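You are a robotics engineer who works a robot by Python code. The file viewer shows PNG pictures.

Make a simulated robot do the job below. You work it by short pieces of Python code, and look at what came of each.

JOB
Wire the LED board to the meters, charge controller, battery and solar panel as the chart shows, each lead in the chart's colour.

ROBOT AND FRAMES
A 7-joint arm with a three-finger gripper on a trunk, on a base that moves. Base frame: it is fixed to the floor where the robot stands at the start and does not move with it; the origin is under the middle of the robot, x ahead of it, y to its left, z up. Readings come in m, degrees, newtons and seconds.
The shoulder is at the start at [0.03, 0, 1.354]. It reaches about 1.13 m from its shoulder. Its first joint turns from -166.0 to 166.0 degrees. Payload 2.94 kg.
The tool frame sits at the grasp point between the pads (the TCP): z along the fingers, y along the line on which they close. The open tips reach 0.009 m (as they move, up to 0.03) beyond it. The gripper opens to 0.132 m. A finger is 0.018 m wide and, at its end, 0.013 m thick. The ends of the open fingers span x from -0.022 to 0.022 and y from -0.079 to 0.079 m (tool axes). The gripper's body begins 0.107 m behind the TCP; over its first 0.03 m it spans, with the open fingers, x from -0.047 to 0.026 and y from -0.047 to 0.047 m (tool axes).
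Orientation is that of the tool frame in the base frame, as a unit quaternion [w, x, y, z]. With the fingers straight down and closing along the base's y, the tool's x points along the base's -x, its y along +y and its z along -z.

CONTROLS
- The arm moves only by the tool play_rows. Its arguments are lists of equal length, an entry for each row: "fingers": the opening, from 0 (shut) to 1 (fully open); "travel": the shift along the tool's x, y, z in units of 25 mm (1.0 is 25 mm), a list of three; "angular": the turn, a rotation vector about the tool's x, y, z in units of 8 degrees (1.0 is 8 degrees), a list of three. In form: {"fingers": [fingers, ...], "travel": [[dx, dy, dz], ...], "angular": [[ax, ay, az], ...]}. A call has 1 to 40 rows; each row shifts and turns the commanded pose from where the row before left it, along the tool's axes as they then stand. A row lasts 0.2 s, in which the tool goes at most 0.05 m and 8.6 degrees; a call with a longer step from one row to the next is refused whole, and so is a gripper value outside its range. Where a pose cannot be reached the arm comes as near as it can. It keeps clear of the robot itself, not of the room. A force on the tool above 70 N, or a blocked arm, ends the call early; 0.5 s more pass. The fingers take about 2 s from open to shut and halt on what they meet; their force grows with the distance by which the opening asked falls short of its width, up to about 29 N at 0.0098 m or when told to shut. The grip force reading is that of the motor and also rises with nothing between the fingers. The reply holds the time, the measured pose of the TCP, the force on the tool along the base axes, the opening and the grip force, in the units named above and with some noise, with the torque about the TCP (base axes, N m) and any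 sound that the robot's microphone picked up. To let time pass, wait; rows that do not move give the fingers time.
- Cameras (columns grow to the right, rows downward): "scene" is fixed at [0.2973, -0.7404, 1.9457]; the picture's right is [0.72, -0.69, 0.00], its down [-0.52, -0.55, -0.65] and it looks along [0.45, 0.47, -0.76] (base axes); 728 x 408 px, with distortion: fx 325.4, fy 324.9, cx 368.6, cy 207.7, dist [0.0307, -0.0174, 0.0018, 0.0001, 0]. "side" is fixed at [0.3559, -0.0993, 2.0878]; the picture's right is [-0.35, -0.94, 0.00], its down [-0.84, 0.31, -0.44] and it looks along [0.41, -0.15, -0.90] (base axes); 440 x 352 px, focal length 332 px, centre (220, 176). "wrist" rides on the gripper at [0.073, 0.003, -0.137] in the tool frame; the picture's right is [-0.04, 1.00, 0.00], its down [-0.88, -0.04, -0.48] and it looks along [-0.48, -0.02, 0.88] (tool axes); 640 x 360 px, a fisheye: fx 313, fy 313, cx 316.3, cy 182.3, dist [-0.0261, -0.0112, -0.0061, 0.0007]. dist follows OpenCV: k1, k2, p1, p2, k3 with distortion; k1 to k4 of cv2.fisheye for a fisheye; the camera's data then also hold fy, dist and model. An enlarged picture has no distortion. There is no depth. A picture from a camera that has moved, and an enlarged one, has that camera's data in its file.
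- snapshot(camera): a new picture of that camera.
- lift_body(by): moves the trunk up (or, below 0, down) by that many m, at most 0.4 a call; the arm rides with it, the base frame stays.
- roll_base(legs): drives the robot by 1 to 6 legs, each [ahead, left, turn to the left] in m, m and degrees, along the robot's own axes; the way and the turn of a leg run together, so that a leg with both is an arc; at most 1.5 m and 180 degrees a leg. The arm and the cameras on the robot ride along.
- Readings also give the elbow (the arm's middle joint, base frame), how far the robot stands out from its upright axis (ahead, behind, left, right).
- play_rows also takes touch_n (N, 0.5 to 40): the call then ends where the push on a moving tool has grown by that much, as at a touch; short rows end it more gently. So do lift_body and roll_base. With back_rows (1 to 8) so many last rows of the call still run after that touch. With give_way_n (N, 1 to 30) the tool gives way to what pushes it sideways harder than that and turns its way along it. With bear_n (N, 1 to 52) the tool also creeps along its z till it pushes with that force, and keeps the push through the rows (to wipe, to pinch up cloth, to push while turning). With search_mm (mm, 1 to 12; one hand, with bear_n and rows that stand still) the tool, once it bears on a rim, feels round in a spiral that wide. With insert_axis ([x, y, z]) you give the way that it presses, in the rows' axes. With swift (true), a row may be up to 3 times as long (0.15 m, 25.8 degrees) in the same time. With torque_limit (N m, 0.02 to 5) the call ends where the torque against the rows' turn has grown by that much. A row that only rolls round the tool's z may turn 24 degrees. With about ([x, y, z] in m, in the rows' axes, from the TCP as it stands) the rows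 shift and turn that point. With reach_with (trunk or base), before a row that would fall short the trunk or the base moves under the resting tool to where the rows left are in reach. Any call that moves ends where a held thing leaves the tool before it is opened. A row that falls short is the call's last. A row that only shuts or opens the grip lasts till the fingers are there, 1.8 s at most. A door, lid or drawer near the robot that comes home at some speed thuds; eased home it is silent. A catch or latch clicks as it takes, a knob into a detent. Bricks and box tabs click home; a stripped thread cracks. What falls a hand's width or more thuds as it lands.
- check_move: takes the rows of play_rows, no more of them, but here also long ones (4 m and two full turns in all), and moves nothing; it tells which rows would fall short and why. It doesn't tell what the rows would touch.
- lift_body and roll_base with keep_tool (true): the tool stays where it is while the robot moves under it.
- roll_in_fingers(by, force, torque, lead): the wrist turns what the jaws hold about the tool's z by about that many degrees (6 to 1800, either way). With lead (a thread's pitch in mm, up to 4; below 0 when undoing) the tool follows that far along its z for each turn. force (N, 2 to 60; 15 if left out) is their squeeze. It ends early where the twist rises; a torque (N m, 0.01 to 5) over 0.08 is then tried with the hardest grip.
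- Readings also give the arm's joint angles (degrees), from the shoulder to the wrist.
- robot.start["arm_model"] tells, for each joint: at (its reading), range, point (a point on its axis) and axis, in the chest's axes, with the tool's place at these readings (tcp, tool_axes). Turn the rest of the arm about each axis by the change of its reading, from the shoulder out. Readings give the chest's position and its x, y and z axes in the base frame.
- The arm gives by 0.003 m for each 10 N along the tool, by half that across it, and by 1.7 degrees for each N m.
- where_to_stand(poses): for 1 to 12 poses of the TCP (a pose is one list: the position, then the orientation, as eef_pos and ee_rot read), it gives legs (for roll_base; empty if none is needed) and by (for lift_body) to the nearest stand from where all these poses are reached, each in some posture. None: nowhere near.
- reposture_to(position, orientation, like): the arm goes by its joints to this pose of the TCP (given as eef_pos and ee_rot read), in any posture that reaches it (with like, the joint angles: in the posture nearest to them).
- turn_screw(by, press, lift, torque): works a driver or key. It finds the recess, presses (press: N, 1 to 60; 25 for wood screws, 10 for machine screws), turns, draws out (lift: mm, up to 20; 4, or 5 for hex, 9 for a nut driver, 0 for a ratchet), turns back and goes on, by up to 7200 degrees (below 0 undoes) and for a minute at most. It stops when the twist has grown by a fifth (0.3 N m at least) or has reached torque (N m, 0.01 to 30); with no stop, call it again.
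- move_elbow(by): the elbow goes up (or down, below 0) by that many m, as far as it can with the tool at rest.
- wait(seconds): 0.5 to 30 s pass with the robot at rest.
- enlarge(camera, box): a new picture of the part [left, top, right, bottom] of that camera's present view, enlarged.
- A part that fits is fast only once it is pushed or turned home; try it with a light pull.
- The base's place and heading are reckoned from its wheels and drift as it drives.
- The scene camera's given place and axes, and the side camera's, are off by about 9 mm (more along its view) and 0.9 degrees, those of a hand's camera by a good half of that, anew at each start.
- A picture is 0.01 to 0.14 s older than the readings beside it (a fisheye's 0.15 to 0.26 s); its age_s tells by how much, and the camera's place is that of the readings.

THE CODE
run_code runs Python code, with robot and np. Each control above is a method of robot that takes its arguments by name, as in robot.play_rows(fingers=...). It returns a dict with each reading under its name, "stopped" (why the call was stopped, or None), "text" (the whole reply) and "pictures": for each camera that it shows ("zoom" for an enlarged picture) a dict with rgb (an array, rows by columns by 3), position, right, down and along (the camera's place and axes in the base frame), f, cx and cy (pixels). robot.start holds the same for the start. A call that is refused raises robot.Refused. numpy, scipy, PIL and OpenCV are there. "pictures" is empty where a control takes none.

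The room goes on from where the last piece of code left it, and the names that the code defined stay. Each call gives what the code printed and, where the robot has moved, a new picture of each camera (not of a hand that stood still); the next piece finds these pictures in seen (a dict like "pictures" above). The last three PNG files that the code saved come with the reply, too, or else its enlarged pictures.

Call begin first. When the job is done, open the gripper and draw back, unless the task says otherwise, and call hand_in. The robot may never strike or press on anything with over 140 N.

Request:
begin()

```text
The code runs in /workdir/runs/start0.
t: 0.0
eef_pos: [0.2459, -0.4626, 1.2667]
ee_rot: [-0.001, 0.0, 1.0, 0.001]
ft_force: [-0.1, 0.0, 0.1]
wrist_torque: [0.01, -0.02, 0.0]
finger_gap: 0.1317
grip_force: 0.1
joint angles: [65.2, 1.9, 27.0, 98.2, 0.0, 52.8, -65.2]
elbow: [0.0942, -0.138, 1.7537]
trunk travel left (down, up): [-0.418, 0.122]
robot x, y, heading: [0.0019, 0.0006, -0.1]
stands out: [0.304, 0.27, 0.27, 0.551]
chest position: [0.0036, -0.0037, 1.3526]
chest axes: [[1.0, 0.0, -0.002], [0.0, 1.0, 0.0021], [0.002, -0.0021, 1.0]]
at 0 s; pictures: scene, wrist, side
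```

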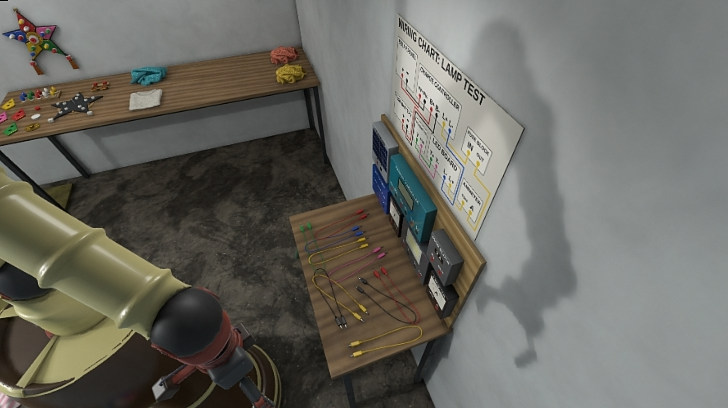

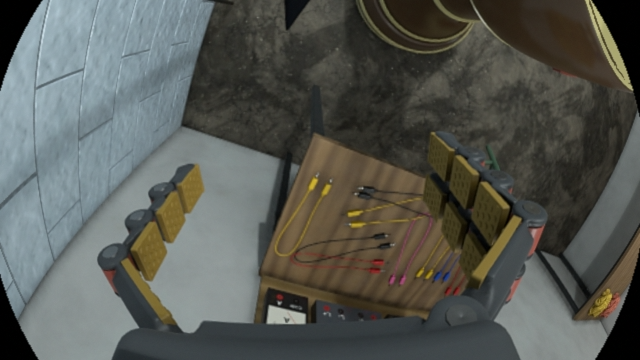

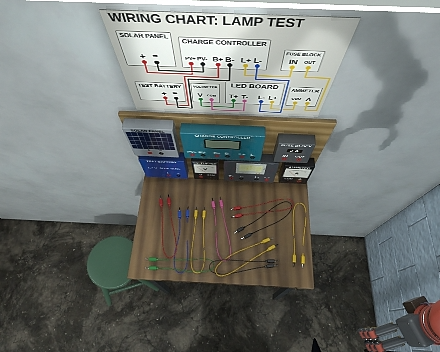

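```python
import time
from PIL import Image
print({k:(v if k not in ('pictures','text') else None) for k,v in robot.start.items()})
for k,p in robot.start['pictures'].items():
    print(k,{a:b for a,b in p.items() if a!='rgb'})
r1=robot.enlarge(camera='side',box=[100,0,365,120])
r2=robot.enlarge(camera='side',box=[110,105,340,195])
r3=robot.enlarge(camera='side',box=[125,175,325,295])
print(r1['text'])
```

```text
{'stopped': None, 'text': None, 't': 0.0, 'eef_pos': [0.2459, -0.4626, 1.2667], 'ee_rot': [-0.001, 0.0, 1.0, 0.001], 'ft_force': [-0.1, 0.0, 0.1], 'wrist_torque': [0.01, -0.02, 0.0], 'finger_gap': 0.1317, 'grip_force': 0.1, 'joint angles': [65.2, 1.9, 27.0, 98.2, 0.0, 52.8, -65.2], 'elbow': [0.0942, -0.138, 1.7537], 'trunk travel left (down, up)': [-0.418, 0.122], 'robot x, y, heading': [0.0019, 0.0006, -0.1], 'stands out': [0.304, 0.27, 0.27, 0.551], 'chest position': [0.0036, -0.0037, 1.3526], 'chest axes': [[1.0, 0.0, -0.002], [0.0, 1.0, 0.0021], [0.002, -0.0021, 1.0]], 'pictures': None, 'arm_model': {'at': [65.17, 1.9, 27.05, 98.18, 0.02, 52.79, -65.19], 'range': [[-164.0, 164.0], [-84.0, 118.0], [-26.0, 95.0], [2.0, 147.0], [-164.0, 164.0], [-115.0, 115.0], [-172.0, 172.0]], 'point': [[0.0277, 0.0025, -0.1769], [0.0273, 0.0029, 0.0011], [0.03, -0.0034, 0.2246], [0.0904, -0.1342, 0.4005], [0.1453, -0.2527, 0.3543], [0.2396, -0.4561, 0.1855], [0.2398, -0.4564, 0.1155]], 'axis': [[0.002, -0.0021, -1.0], [0.9075, 0.42, 0.0009], [0.9075, 0.42, 0.0009], [0.9075, 0.42, 0.0009], [0.336, -0.7248, -0.6015], [0.9076, 0.4198, 0.0012], [0.0028, -0.0032, -1.0]], 'slides': [False, False, False, False, False, False, False], 'tcp': [0.2403, -0.457, -0.0825], 'tool_axes': [[-1.0, -0.0001, -0.0028], [-0.0001, 1.0, -0.0032], [0.0028, -0.0032, -1.0]]}}
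scene {'position': array([ 0.2973, -0.7404,  1.9457]), 'right': array([ 0.725 , -0.6887,  0.    ]), 'down': array([-0.5242, -0.5518, -0.6487]), 'along': array([ 0.4467,  0.4703, -0.7611]), 'f': 325.4, 'cx': 368.6, 'cy': 207.7, 'fy': 324.9, 'dist': array([ 0.0307, -0.0174,  0.0018,  0.0001,  0.    ]), 'model': 'radial', 'age_s': 0.098}
wrist {'position': array([ 0.1729, -0.4599,  1.4037]), 'right': array([4.47e-02, 9.99e-01, 8.00e-04]), 'down': array([ 0.8791, -0.0397,  0.475 ]), 'along': array([ 0.4746, -0.0205, -0.88  ]), 'f': 313.0, 'cx': 316.3, 'cy': 182.3, 'fy': 313.0, 'dist': array([-0.0261, -0.0112, -0.0061,  0.0007]), 'model': 'fisheye', 'age_s': 0.239}
side {'position': array([ 0.3559, -0.0993,  2.0878]), 'right': array([-0.3455, -0.9384,  0.    ]), 'down': array([-0.8425,  0.3102, -0.4404]), 'along': array([ 0.4132, -0.1521, -0.8978]), 'f': 331.7, 'cx': 220.0, 'cy': 176.0, 'age_s': 0.081}
1.66 times; it has an f, cx and cy of its own
at 0 s; pictures: 002_zoom.png, 003_zoom.png, 004_zoom.png
```

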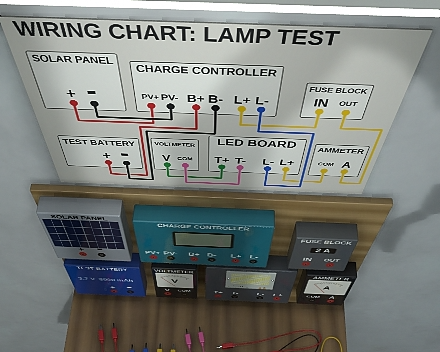

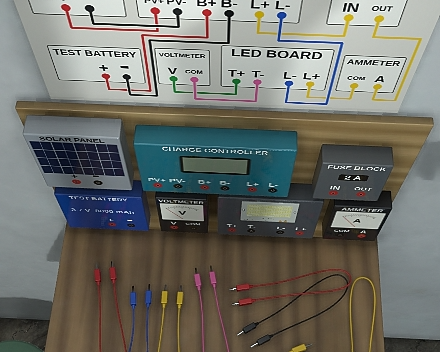

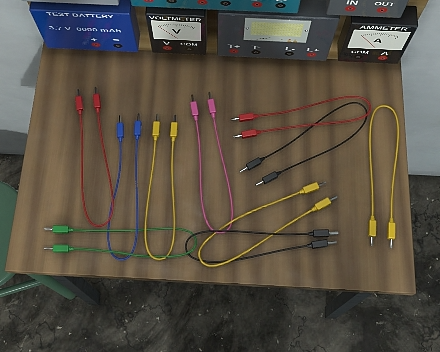

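```python
r1=robot.enlarge(camera='side',box=[120,45,230,115])
r2=robot.enlarge(camera='side',box=[225,45,335,115])
r3=robot.enlarge(camera='scene',box=[380,20,530,250])
print(r1['text'],r2['text'],r3['text'])
```

```text
4.00 times; it has an f, cx and cy of its own 4.00 times; it has an f, cx and cy of its own 1.78 times; it has an f, cx and cy of its own
at 0 s; pictures: 005_zoom.png, 006_zoom.png, 007_zoom.png
```

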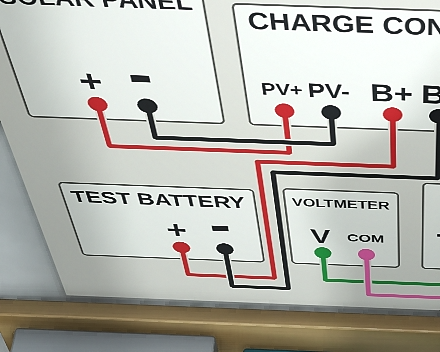

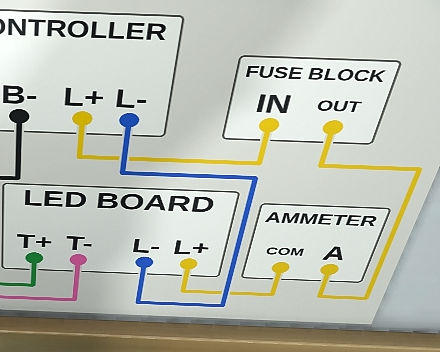

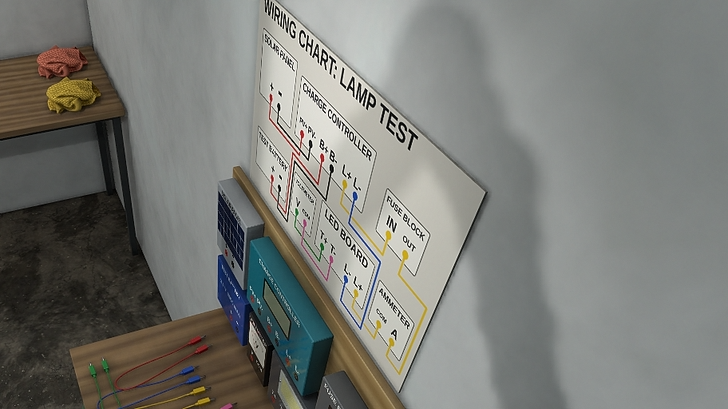

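```python
lib = r'''
import numpy as np, cv2, time
from PIL import Image, ImageDraw
from scipy.spatial.transform import Rotation as Rot
np.set_printoptions(precision=4,suppress=True,linewidth=160)
def q2R(q): return Rot.from_quat([q[1],q[2],q[3],q[0]]).as_matrix()
def R2q(R):
    q=Rot.from_matrix(R).as_quat(); return [float(q[3]),float(q[0]),float(q[1]),float(q[2])]
def unit(v):
    v=np.array(v,float); return v/np.linalg.norm(v)
def camR(p): return np.array([p['right'],p['down'],p['along']]).T
def Kmat(p): return np.array([[p['f'],0,p['cx']],[0,p.get('fy',p['f']),p['cy']],[0,0,1.]])
def ray_c(p,uv):
    pt=np.array(uv,float).reshape(-1,1,2)
    m=p.get('model')
    if m=='fisheye': n=cv2.fisheye.undistortPoints(pt,Kmat(p),np.array(p['dist'],float))
    elif m=='radial': n=cv2.undistortPoints(pt,Kmat(p),np.array(p['dist'],float))
    else: n=cv2.undistortPoints(pt,Kmat(p),None)
    n=n.reshape(-1,2); d=np.c_[n,np.ones(len(n))]; d/=np.linalg.norm(d,axis=1)[:,None]
    return d[0] if np.ndim(uv)==1 else d
def ray(p,uv): return ray_c(p,uv)@camR(p).T
def proj(p,X):
    X=np.array(X,float); c=(X.reshape(-1,3)-p['position'])@camR(p)
    m=p.get('model')
    if m=='fisheye':
        r=np.hypot(c[:,0],c[:,1]); th=np.arctan2(r,c[:,2]); k=p['dist']
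        td=th*(1+k[0]*th**2+k[1]*th**4+k[2]*th**6+k[3]*th**8); s=td/np.maximum(r,1e-12)
        uv=np.c_[p['f']*c[:,0]*s+p['cx'],p.get('fy',p['f'])*c[:,1]*s+p['cy']]
    else:
        uv=cv2.projectPoints(c,np.zeros(3),np.zeros(3),Kmat(p),np.array(p['dist'],float) if m=='radial' else None)[0].reshape(-1,2)
    return uv[0] if X.ndim==1 else uv
def tri(obs):
    A=np.zeros((3,3));b=np.zeros(3)
    for p,uv in obs:
        d=ray(p,uv);M=np.eye(3)-np.outer(d,d);A+=M;b+=M@p['position']
    X=np.linalg.solve(A,b)
    return X,[float(np.linalg.norm(np.cross(X-p['position'],ray(p,uv)))) for p,uv in obs]
def hit(p,uv,n,c):
    d=ray(p,uv);n=np.array(n,float);t=(c-p['position']@n)/(d@n)
    return p['position']+(t*d.T).T
def save(name,img,s=1):
    im=Image.fromarray(np.ascontiguousarray(img).astype(np.uint8))
    if s!=1: im=im.resize((int(im.width*s),int(im.height*s)),Image.BICUBIC)
    im.save(name)
'''
open('lib0.py','w').write(lib); exec(lib)
S0=robot.start['pictures']
a=robot.enlarge(camera='scene',box=[270,190,500,390])['pictures']['zoom']
b=robot.enlarge(camera='side',box=[110,105,345,295])['pictures']['zoom']
save('a.png',a['rgb'],2);save('b.png',b['rgb'],2)
print(a['rgb'].shape,b['rgb'].shape)
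for nm,us,uc in [('front left',(129,278),(289,216)),('front right',(314,288),(331,378)),('board top right',(336,120),(486,262)),('board top left',(118,111),(384,114))]:
    print(nm,tri([(S0['side'],us),(S0['scene'],uc)]))
```

```text
(409, 728, 3) (352, 440, 3)
front left (array([0.657 , 0.1414, 0.8476]), [0.0022690062940118917, 0.0022690526702428757])
front right (array([ 0.3915, -0.4744,  0.8342]), [0.0013662418820918284, 0.0013653421890390549])
board top right (array([ 0.7921, -0.6361,  1.2563]), [0.0023616299743913736, 0.002365425282091256])
board top left (array([ 1.0583, -0.0218,  1.2547]), [0.00033576468294928686, 0.0003496220286009097])
at 0 s; pictures: a.png, b.png
```

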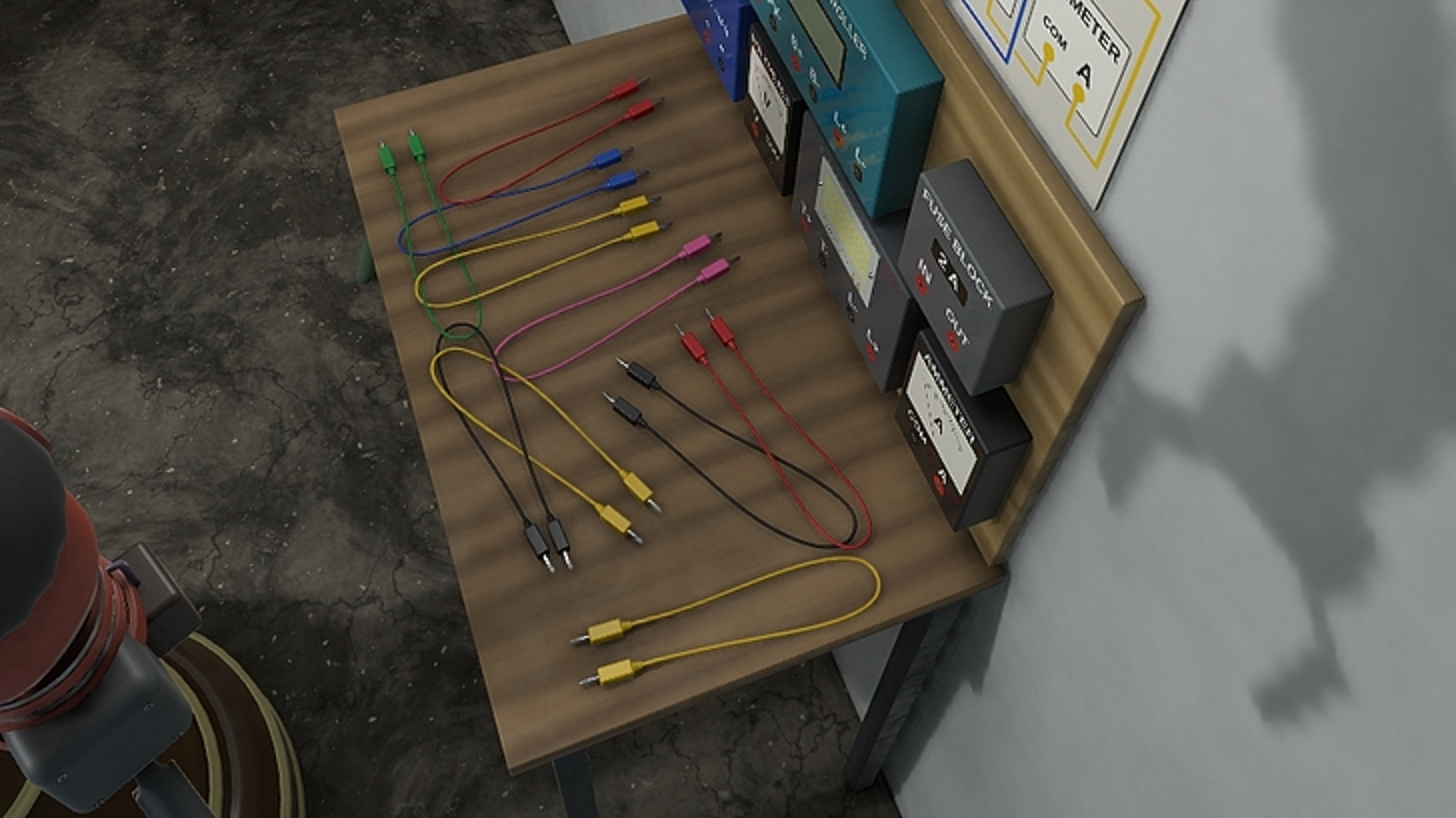

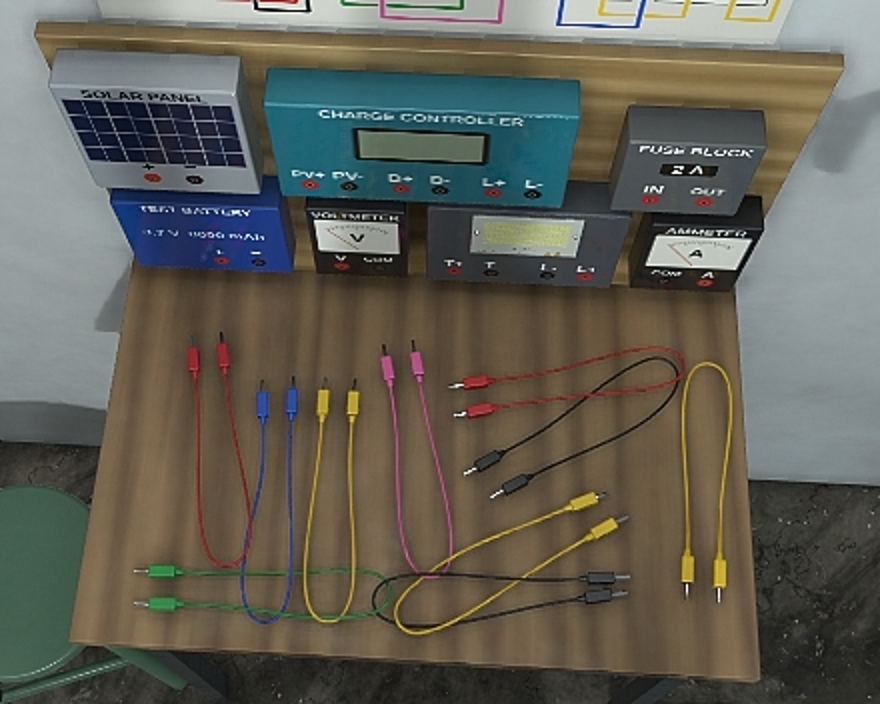

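```python
lib1 = r'''
TH=np.radians(-23.4)
RT=Rot.from_euler('z',TH).as_matrix()   # table axes in base
def T2B(p): return np.array(p,float)@RT.T
def B2T(p): return np.array(p,float)@RT
R0=np.diag([-1.,1,-1])
def ori(yaw=0,tilt=0,roll=0):
    # yaw about z from table X; tilt: fingers lean to point ahead; roll about the ahead axis
    return RT@Rot.from_euler('z',yaw,degrees=True).as_matrix()@Rot.from_euler('x',roll,degrees=True).as_matrix()@Rot.from_euler('y',-tilt,degrees=True).as_matrix()@R0
class St: pass
st=St(); st.r=robot.start; st.f=1.0
def upd(r):
    st.r=r; return r
def pose(r=None):
    r=r or st.r
    return np.array(r['eef_pos']),q2R(r['ee_rot'])
def show(r=None,tag=''):
    r=r or st.r; p,R=pose(r)
    e=Rot.from_matrix(RT.T@R@R0).as_euler('ZXY',degrees=True)
    print(tag,'t',r['t'],'pT',B2T(p),'yaw/roll/tilt',np.round([e[0],e[1],-e[2]],1),'FT',np.round(B2T(r['ft_force']),1),'gap',r['finger_gap'],'grip',r['grip_force'],'stop',r['stopped'])
def rows_to(p0,Ra,p1,Rb,step=0.03,astep=6.,ease=True):
    rv=Rot.from_matrix(Ra.T@Rb).as_rotvec(); d=np.linalg.norm(p1-p0); a=np.degrees(np.linalg.norm(rv))
    n=max(1,int(np.ceil(max(d/step,a/astep)-1e-9)))
    w=np.ones(n)
    if ease and n>=3: w=np.r_[0.35,0.65,np.ones(n-2),0.65,0.35]
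    s=np.r_[0,np.cumsum(w)/w.sum()]
    tr=[];an=[]
    for i in range(len(w)):
        Ri=Ra@Rot.from_rotvec(rv*s[i]).as_matrix()
        tr.append((Ri.T@(p1-p0)*(s[i+1]-s[i])/0.025).tolist()); an.append((np.degrees(rv)*(s[i+1]-s[i])/8).tolist())
    return tr,an
def play(tr,an,f=None,**kw):
    if f is not None: st.f=f
    for i in range(0,len(tr),40):
        r=upd(robot.play_rows(fingers=[float(st.f)]*len(tr[i:i+40]),travel=tr[i:i+40],angular=an[i:i+40],**kw))
        if r['stopped']: break
    return r
def goto(pT=None,R=None,f=None,step=0.03,astep=6.,ease=True,**kw):
    p0,Ra=pose()
    p1=p0 if pT is None else T2B(pT); Rb=Ra if R is None else R
    tr,an=rows_to(p0,Ra,p1,Rb,step,astep,ease)
    return play(tr,an,f,**kw)
def chk(way):
    p0,Ra=pose(); tr=[];an=[]
    for pT,R in way:
        t,a=rows_to(p0,Ra,T2B(pT),R,0.1,20,False); tr+=t;an+=a; p0,Ra=T2B(pT),R
    return robot.check_move(fingers=[st.f]*len(tr),travel=tr,angular=an)
def grip(f,n=1):
    return play([[0,0,0]]*n,[[0,0,0]]*n,f)
'''
open('lib1.py','w').write(lib1); exec(lib1)
show()
r=chk([([0.62,0.05,1.2],ori(0,0))]); print(r['text'])
r=goto([0.62,0.05,1.2],ori(0,0)); show(); print(r['text']); print(r['pictures'].keys())
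```

```text
t 0.0 pT [ 0.4094 -0.3269  1.2667] yaw/roll/tilt [23.4  0.1 -0.1] FT [-0.1 -0.   0.1] gap 0.1317 grip 0.1 stop None
every row is in reach
 t 4.7 pT [0.6187 0.0516 1.2036] yaw/roll/tilt [0.3 0.  0.1] FT [-0.6 -0.3 -0.4] gap 0.1317 grip 0.0 stop None
t: 4.7
eef_pos: [0.5883, -0.1984, 1.2036]
ee_rot: [0.001, 0.2, 0.98, 0.0]
ft_force: [-0.7, 0.0, -0.4]
wrist_torque: [0.02, -0.01, -0.03]
finger_gap: 0.1317
grip_force: 0.0
joint angles: [19.8, 15.3, 27.4, 86.9, 0.2, 50.0, 3.2]
elbow: [0.2557, -0.0831, 1.7062]
joints allow a turn about the tool's z of: [160.0, -170.0]
trunk travel left (down, up): [-0.418, 0.122]
robot x, y, heading: [0.0019, 0.0006, -0.1]
stands out: [0.65, 0.27, 0.271, 0.282]
chest position: [0.0059, -0.0007, 1.3543]
chest axes: [[1.0, 0.0, -0.0046], [0.0, 1.0, 0.0005], [0.0046, -0.0005, 1.0]]
dict_keys([])
at 5 s; pictures: scene, wrist, side
```

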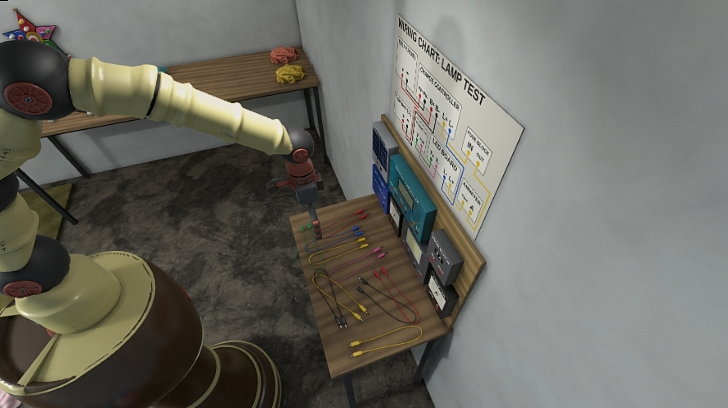

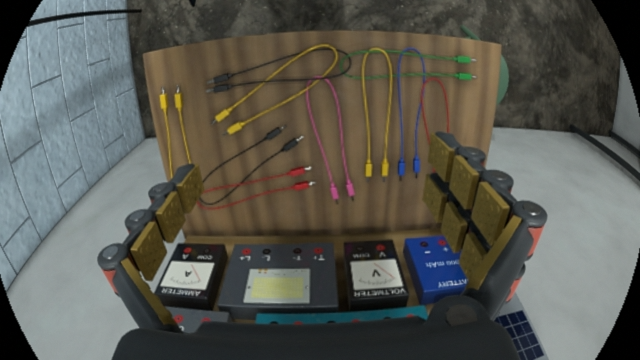

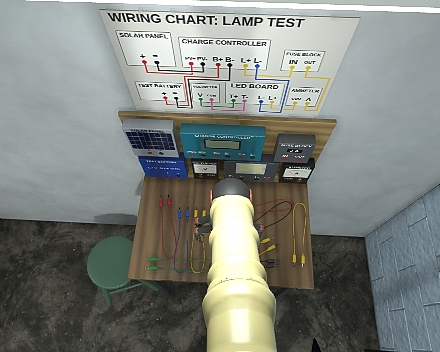

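```python
r=goto([0.62,0.05,1.2],ori(0,0)); show()
a=robot.enlarge(camera='scene',box=[230,130,380,250])['pictures']['zoom']
save('a.png',a['rgb'],1.5)
r=grip(0.1); show()
b=robot.enlarge(camera='scene',box=[230,130,380,250])['pictures']['zoom']
save('b.png',b['rgb'],1.5)
w=robot.snapshot(camera='wrist'); print(w['text']); print(w.keys())
save('c.png',w['pictures']['wrist']['rgb'],2)
```

```text
t 5.2 pT [0.6214 0.0473 1.199 ] yaw/roll/tilt [-0.3  0.1 -0. ] FT [-0.   0.5  0.8] gap 0.1317 grip 0.0 stop None
 t 7.4 pT [0.6197 0.0487 1.2003] yaw/roll/tilt [-0.3 -0.  -0.1] FT [-0.8  0.4  0.5] gap 0.0137 grip 0.1 stop None
taken
dict_keys(['stopped', 'text', 'taken', 'pictures'])
at 7 s; pictures: scene, wrist, side, a.png, b.png, c.png
```

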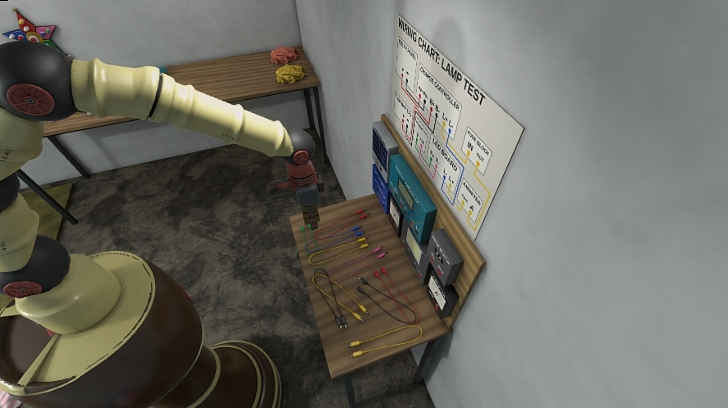

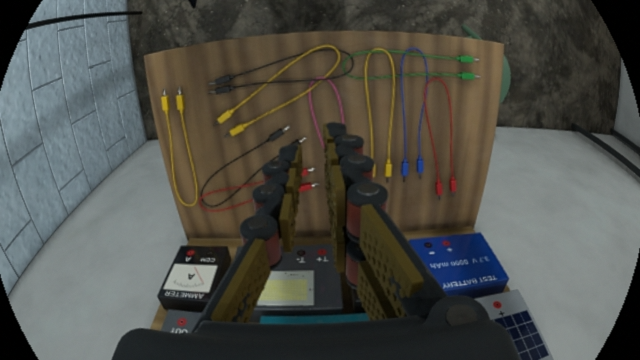

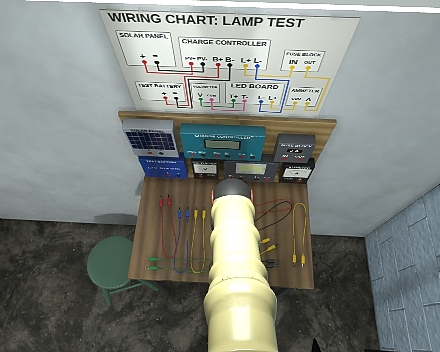

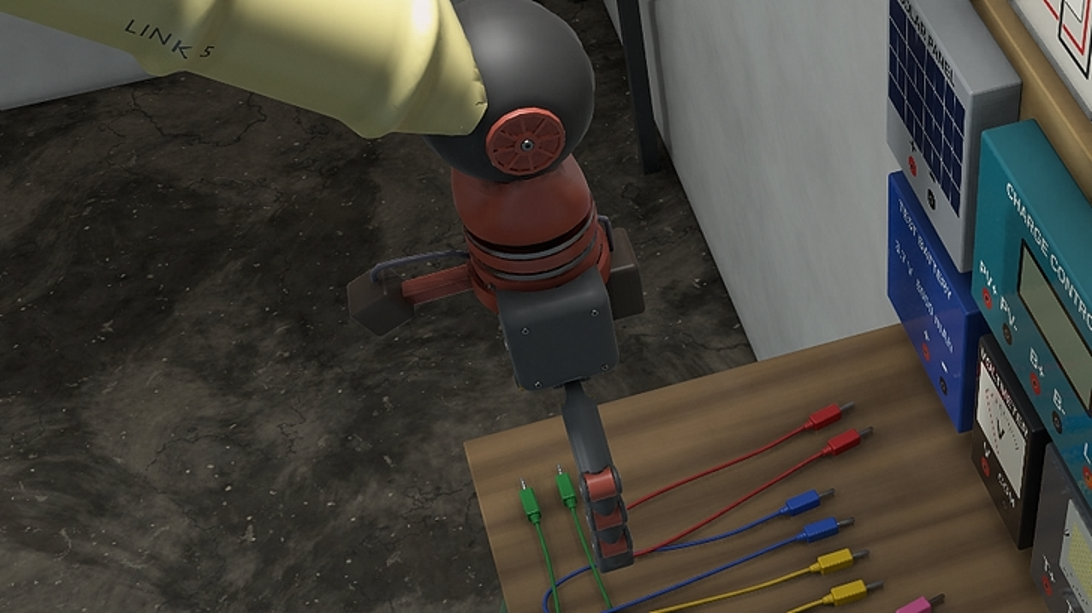

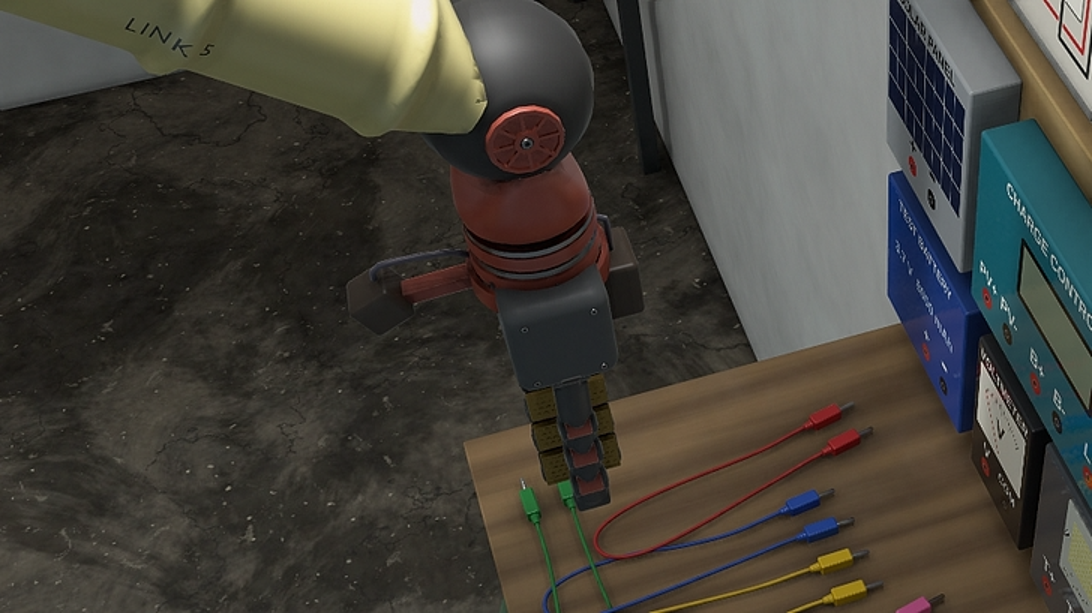

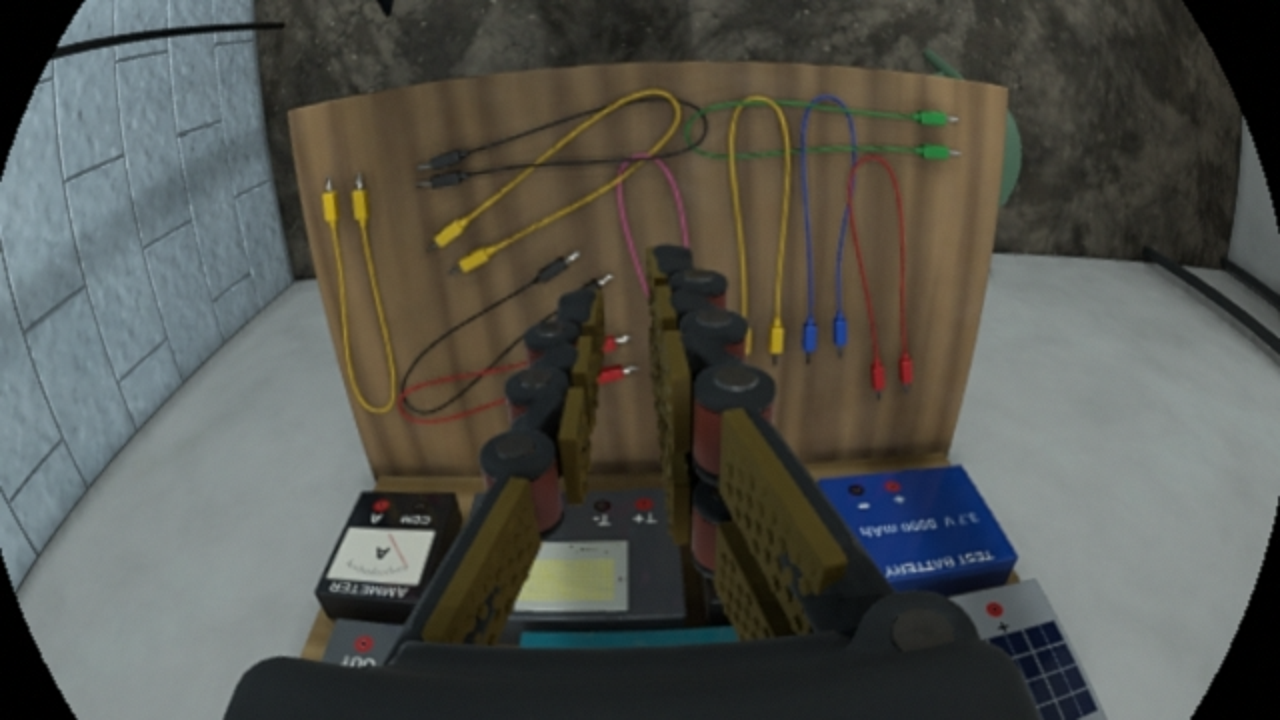

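```python
for i in range(5):
    r=upd(robot.wait(seconds=0.5)); show(); print(r['chest position'],r['joint angles'],r['ee_rot'])
for i in range(4):
    r=play([[0,0,0]]*2,[[0,0,0]]*2); show()
for i in range(3):
    r=play([[0,0,0.4]],[[0,0,0]]); show()
    r=upd(robot.wait(seconds=0.5)); show()
for i in range(3):
    r=play([[0,0,-0.4]],[[0,0,0]]); show()
    r=upd(robot.wait(seconds=0.5)); show()
for i in range(4):
    w=robot.snapshot(camera='wrist')['pictures']['wrist']; print(B2T(w['position']),w['along'],w['right'])
z=robot.enlarge(camera='wrist',box=[260,100,380,200])['pictures']['zoom']; print({a:b for a,b in z.items() if a!='rgb'},z['rgb'].shape)
```

```text
t 7.9 pT [0.6198 0.0489 1.2002] yaw/roll/tilt [-0.3 -0.  -0.1] FT [-0.8  0.3 -0.6] gap 0.0137 grip 0.0 stop None
[0.0061, -0.0008, 1.3543] [20.0, 15.5, 27.5, 86.8, 0.1, 49.9, 3.7] [-0.001, 0.205, 0.979, 0.0]
 t 8.4 pT [0.6197 0.0487 1.2002] yaw/roll/tilt [-0.3 -0.  -0.1] FT [ 0.3 -0.2 -1. ] gap 0.0137 grip 0.0 stop None
[0.0061, -0.0008, 1.3543] [20.0, 15.5, 27.5, 86.8, 0.1, 49.9, 3.7] [-0.001, 0.205, 0.979, 0.0]
 t 8.9 pT [0.6197 0.0488 1.2002] yaw/roll/tilt [-0.3 -0.  -0.1] FT [ 0.2 -0.8 -0.3] gap 0.0137 grip 0.1 stop None
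[0.0061, -0.0008, 1.3543] [20.0, 15.5, 27.5, 86.8, 0.1, 49.9, 3.7] [-0.001, 0.205, 0.979, 0.0]
 t 9.4 pT [0.6197 0.0487 1.2002] yaw/roll/tilt [-0.3 -0.  -0.1] FT [0.  0.4 0.3] gap 0.0137 grip 0.1 stop None
[0.0061, -0.0008, 1.3543] [20.0, 15.5, 27.5, 86.8, 0.1, 49.9, 3.7] [-0.001, 0.205, 0.979, 0.0]
 t 10.0 pT [0.6197 0.0487 1.2003] yaw/roll/tilt [-0.3 -0.  -0.1] FT [-0.7 -0.5 -0.2] gap 0.0137 grip 0.2 stop None
[0.0061, -0.0008, 1.3543] [20.0, 15.5, 27.5, 86.8, 0.1, 49.9, 3.7] [-0.001, 0.205, 0.979, 0.0]
 t 10.4 pT [0.6197 0.0488 1.2002] yaw/roll/tilt [-0.3 -0.  -0.1] FT [ 0.8  0.1 -0.2] gap 0.0137 grip 0.0 stop None
 t 10.9 pT [0.6197 0.0487 1.2002] yaw/roll/tilt [-0.3 -0.  -0.1] FT [ 0.2 -0.1  0. ] gap 0.0137 grip 0.1 stop None
 t 11.4 pT [0.6197 0.0487 1.2002] yaw/roll/tilt [-0.3 -0.  -0.1] FT [-0.  -0.9 -0.4] gap 0.0137 grip 0.1 stop None
 t 11.9 pT [0.6197 0.0487 1.2002] yaw/roll/tilt [-0.3 -0.  -0.1] FT [ 0.4  0.5 -0.4] gap 0.0137 grip 0.1 stop None
 t 12.7 pT [0.618  0.0499 1.1893] yaw/roll/tilt [-0.3 -0.  -0.1] FT [0.4 0.7 0.2] gap 0.0137 grip 0.0 stop None
 t 13.2 pT [0.6199 0.0487 1.1892] yaw/roll/tilt [-0.3 -0.  -0.1] FT [-0.1  0.6  0.8] gap 0.0137 grip 0.1 stop None
 t 13.8 pT [0.6182 0.0485 1.1775] yaw/roll/tilt [-0.3 -0.  -0.1] FT [ 0.8 -0.8 -0.5] gap 0.0137 grip 0.1 stop None
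 t 14.3 pT [0.6183 0.0485 1.178 ] yaw/roll/tilt [-0.3 -0.  -0.1] FT [-0.4 -0.2  0.5] gap 0.0137 grip 0.0 stop None
 t 14.9 pT [0.6182 0.0481 1.1698] yaw/roll/tilt [-0.3 -0.  -0.1] FT [-0.4  0.1  0.4] gap 0.0137 grip 0.1 stop None
 t 15.4 pT [0.6197 0.0473 1.1683] yaw/roll/tilt [-0.3 -0.  -0.1] FT [-0.5 -0.3  0. ] gap 0.0137 grip 0.1 stop None
 t 16.2 pT [0.6206 0.0476 1.1788] yaw/roll/tilt [-0.3 -0.  -0.1] FT [0.1 0.8 0.5] gap 0.0137 grip 0.2 stop None
 t 16.7 pT [0.6204 0.0475 1.1789] yaw/roll/tilt [-0.3 -0.  -0.1] FT [ 0.7 -0.3  0.7] gap 0.0137 grip 0.1 stop None
 t 17.3 pT [0.6179 0.0473 1.1879] yaw/roll/tilt [-0.3 -0.  -0.1] FT [ 0.2 -0.4  0. ] gap 0.0137 grip 0.0 stop None
 t 17.8 pT [0.6197 0.0484 1.188 ] yaw/roll/tilt [-0.3 -0.  -0.1] FT [ 0.3 -0.5 -0.4] gap 0.0137 grip 0.0 stop None
 t 18.3 pT [0.6197 0.0477 1.199 ] yaw/roll/tilt [-0.3 -0.  -0.1] FT [ 0.4 -0.2  0.6] gap 0.0137 grip 0.1 stop None
 t 18.8 pT [0.6199 0.0477 1.1982] yaw/roll/tilt [-0.3 -0.  -0.1] FT [ 0.8 -0.2 -0.6] gap 0.0137 grip 0.0 stop None
[0.5461 0.0515 1.3349] [ 0.4256 -0.2099 -0.8803] [ 0.4404  0.8978 -0.0012]
[0.5461 0.0515 1.3349] [ 0.4256 -0.2099 -0.8803] [ 0.4404  0.8978 -0.0012]
[0.5461 0.0515 1.3349] [ 0.4256 -0.2099 -0.8803] [ 0.4404  0.8978 -0.0012]
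[0.5461 0.0515 1.3349] [ 0.4256 -0.2099 -0.8803] [ 0.4404  0.8978 -0.0012]
{'position': array([ 0.5216, -0.1696,  1.3349]), 'right': array([ 0.4404,  0.8978, -0.0012]), 'down': array([ 0.7905, -0.3872,  0.4746]), 'along': array([ 0.4256, -0.2099, -0.8803]), 'f': 1604.1, 'cx': 299.4, 'cy': 493.3, 'age_s': 0.255} (640, 640, 3)
at 19 s; pictures: scene, wrist, side, 044_zoom.png
```

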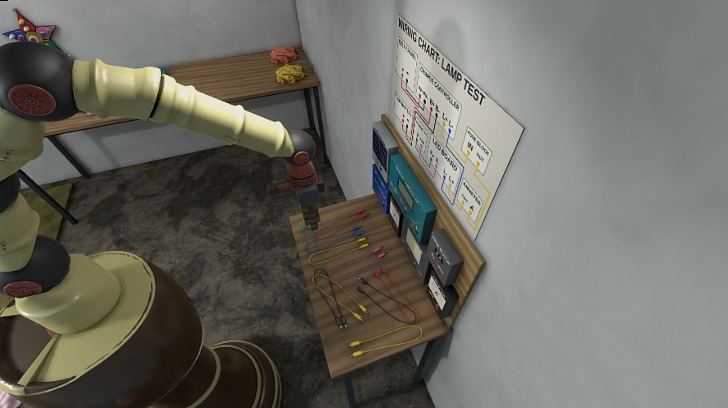

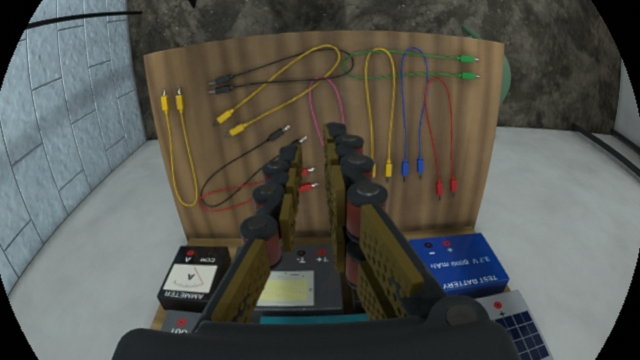

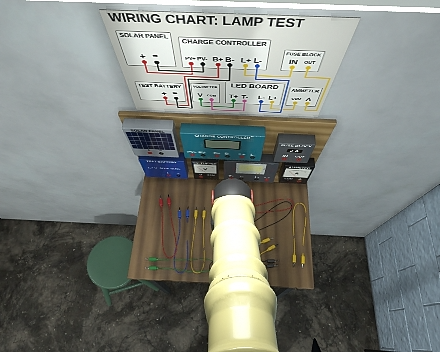

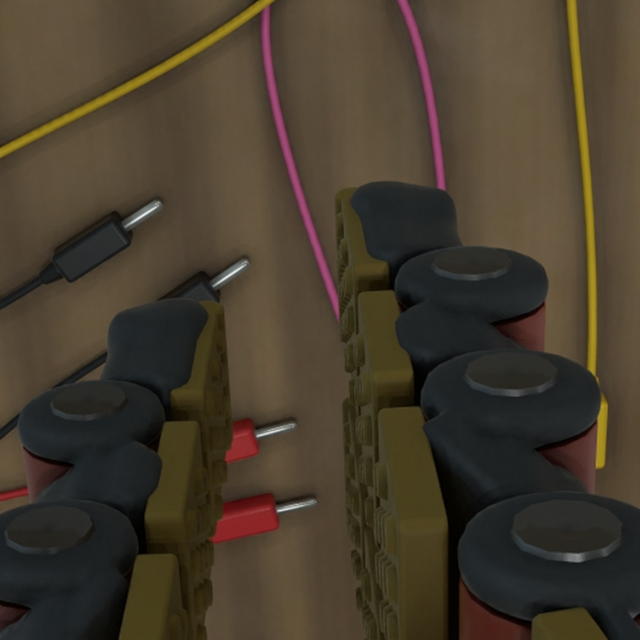

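```python
r=goto([0.72,0.05,1.08],ori(0,45),f=1.0); show(); r=upd(robot.wait(seconds=0.5)); show(); print(r['joint angles'])
z=robot.enlarge(camera='wrist',box=[130,0,510,330])['pictures']['zoom']; save('a.png',np.rot90(z['rgb'],2),2)
z2=robot.enlarge(camera='wrist',box=[260,30,360,130])['pictures']['zoom']; save('b.png',np.rot90(z2['rgb'],2),1)
```

```text
t 21.7 pT [0.7169 0.0507 1.0837] yaw/roll/tilt [-0.2  0.1 43.4] FT [ 0.1 -0.5 -0.3] gap 0.1316 grip 0.1 stop None
 t 22.2 pT [0.7168 0.0501 1.0842] yaw/roll/tilt [-0.2  0.1 43.4] FT [ 0.1 -0.6  0.7] gap 0.1316 grip 0.1 stop None
[19.2, -10.9, 92.4, 54.7, -86.4, 2.7, 89.6]
at 22 s; pictures: scene, wrist, side, a.png, b.png
```

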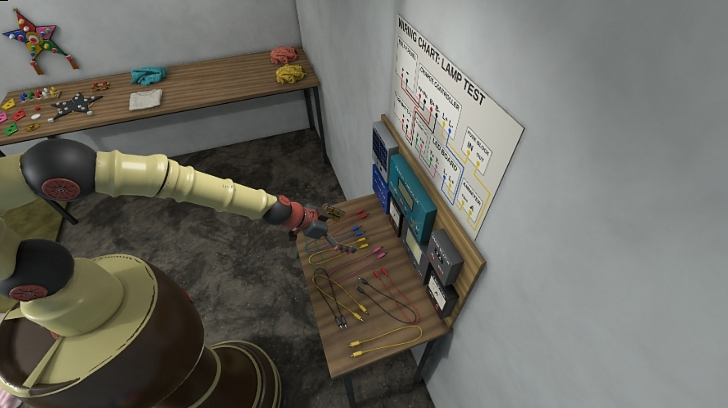

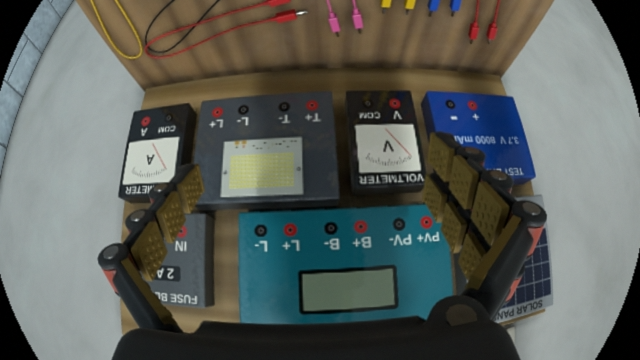

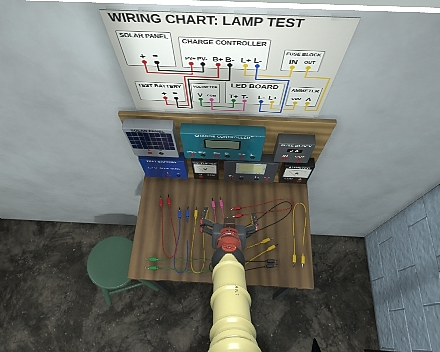

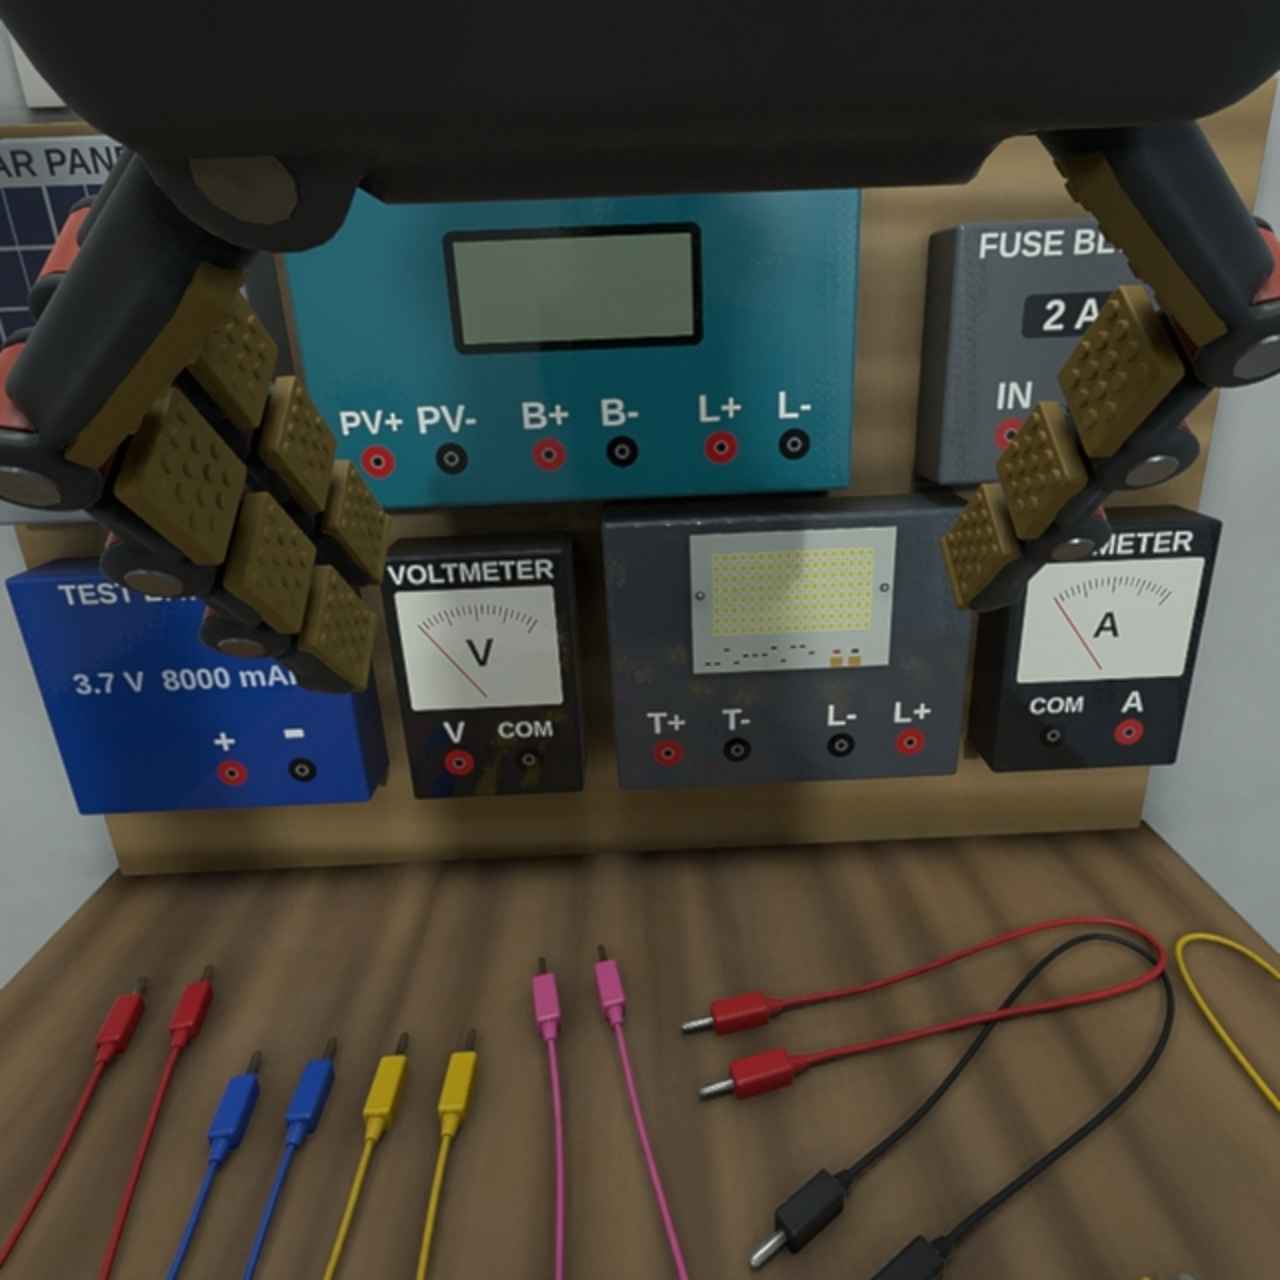

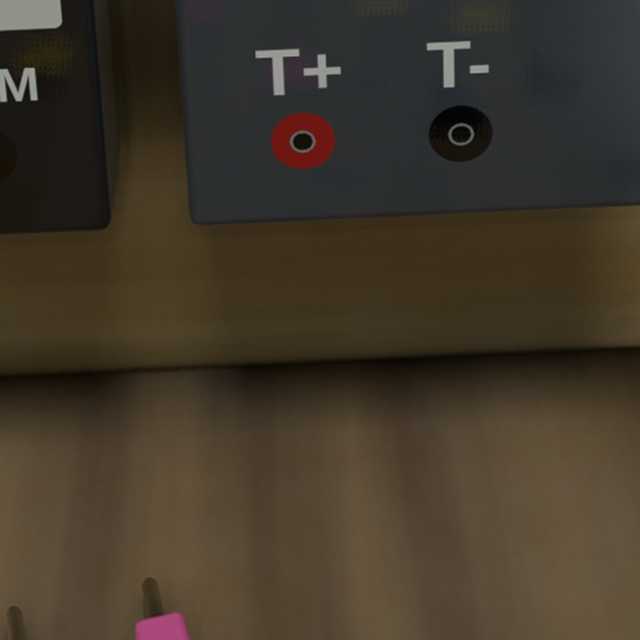

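```python
def unrot(u,v,s=2,N=640): return (N-1-((u+0.5)/s-0.5), N-1-((v+0.5)/s-0.5))
px={'PV+':(377,461),'PV-':(451,458),'B+':(548,454),'B-':(622,451),'cL+':(721,447),'cL-':(794,443),'IN':(1011,435),
'bat+':(232,773),'bat-':(302,769),'V':(459,762),'vCOM':(529,759),'T+':(668,753),'T-':(737,749),'L-':(841,744),'L+':(909,741),'aCOM':(1053,735),'A':(1128,732)}
def s2(u,v): return ((u+0.5)/2-0.5,(v+0.5)/2-0.5)
sb=robot.enlarge(camera='side',box=[110,105,345,295])['pictures']['zoom']
sidepx={'S+':(152,177),'S-':(195,180),'PV+':(310,184),'PV-':(348,186),'B+':(402,188),'B-':(440,190),'cL+':(493,192),'cL-':(532,194),'IN':(651,200),'OUT':(703,202),'bat+':(222,260),'bat-':(259,262),'V':(342,266),'T+':(454,270),'T-':(491,272),'L-':(548,275),'L+':(584,276),'A':(706,282)}
for k in px:
    if k in sidepx:
        X,e=tri([(z,unrot(*px[k])),(sb,s2(*sidepx[k]))]); print(k,B2T(X),np.round(e,4))
zz=z
```

```text
PV+ [0.9423 0.1814 1.0706] [0.0013 0.0013]
PV- [0.9423 0.1452 1.0706] [0.0013 0.0013]
B+ [0.9428 0.0956 1.0707] [0.0031 0.0031]
B- [0.943  0.0593 1.0706] [0.0029 0.0029]
cL+ [0.9443 0.0094 1.0704] [0.0034 0.0033]
cL- [ 0.9443 -0.0274  1.0708] [0.0035 0.0035]
IN [ 0.9462 -0.1394  1.0699] [0.0047 0.0046]
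bat+ [0.9406 0.2879 0.8995] [0.0003 0.0003]
bat- [0.9395 0.248  0.9009] [0.0004 0.0003]
V [0.939  0.1596 0.9014] [0.0015 0.0015]
T+ [0.9433 0.0411 0.8979] [0.0032 0.0032]
T- [0.9436 0.0015 0.8979] [0.0034 0.0034]
L- [ 0.945  -0.0593  0.8965] [0.0041 0.0041]
L+ [ 0.9468 -0.0987  0.8951] [0.0036 0.0036]
A [ 0.9501 -0.2305  0.8913] [0.0041 0.0041]
at 22 s; pictures: 051_zoom.png
```

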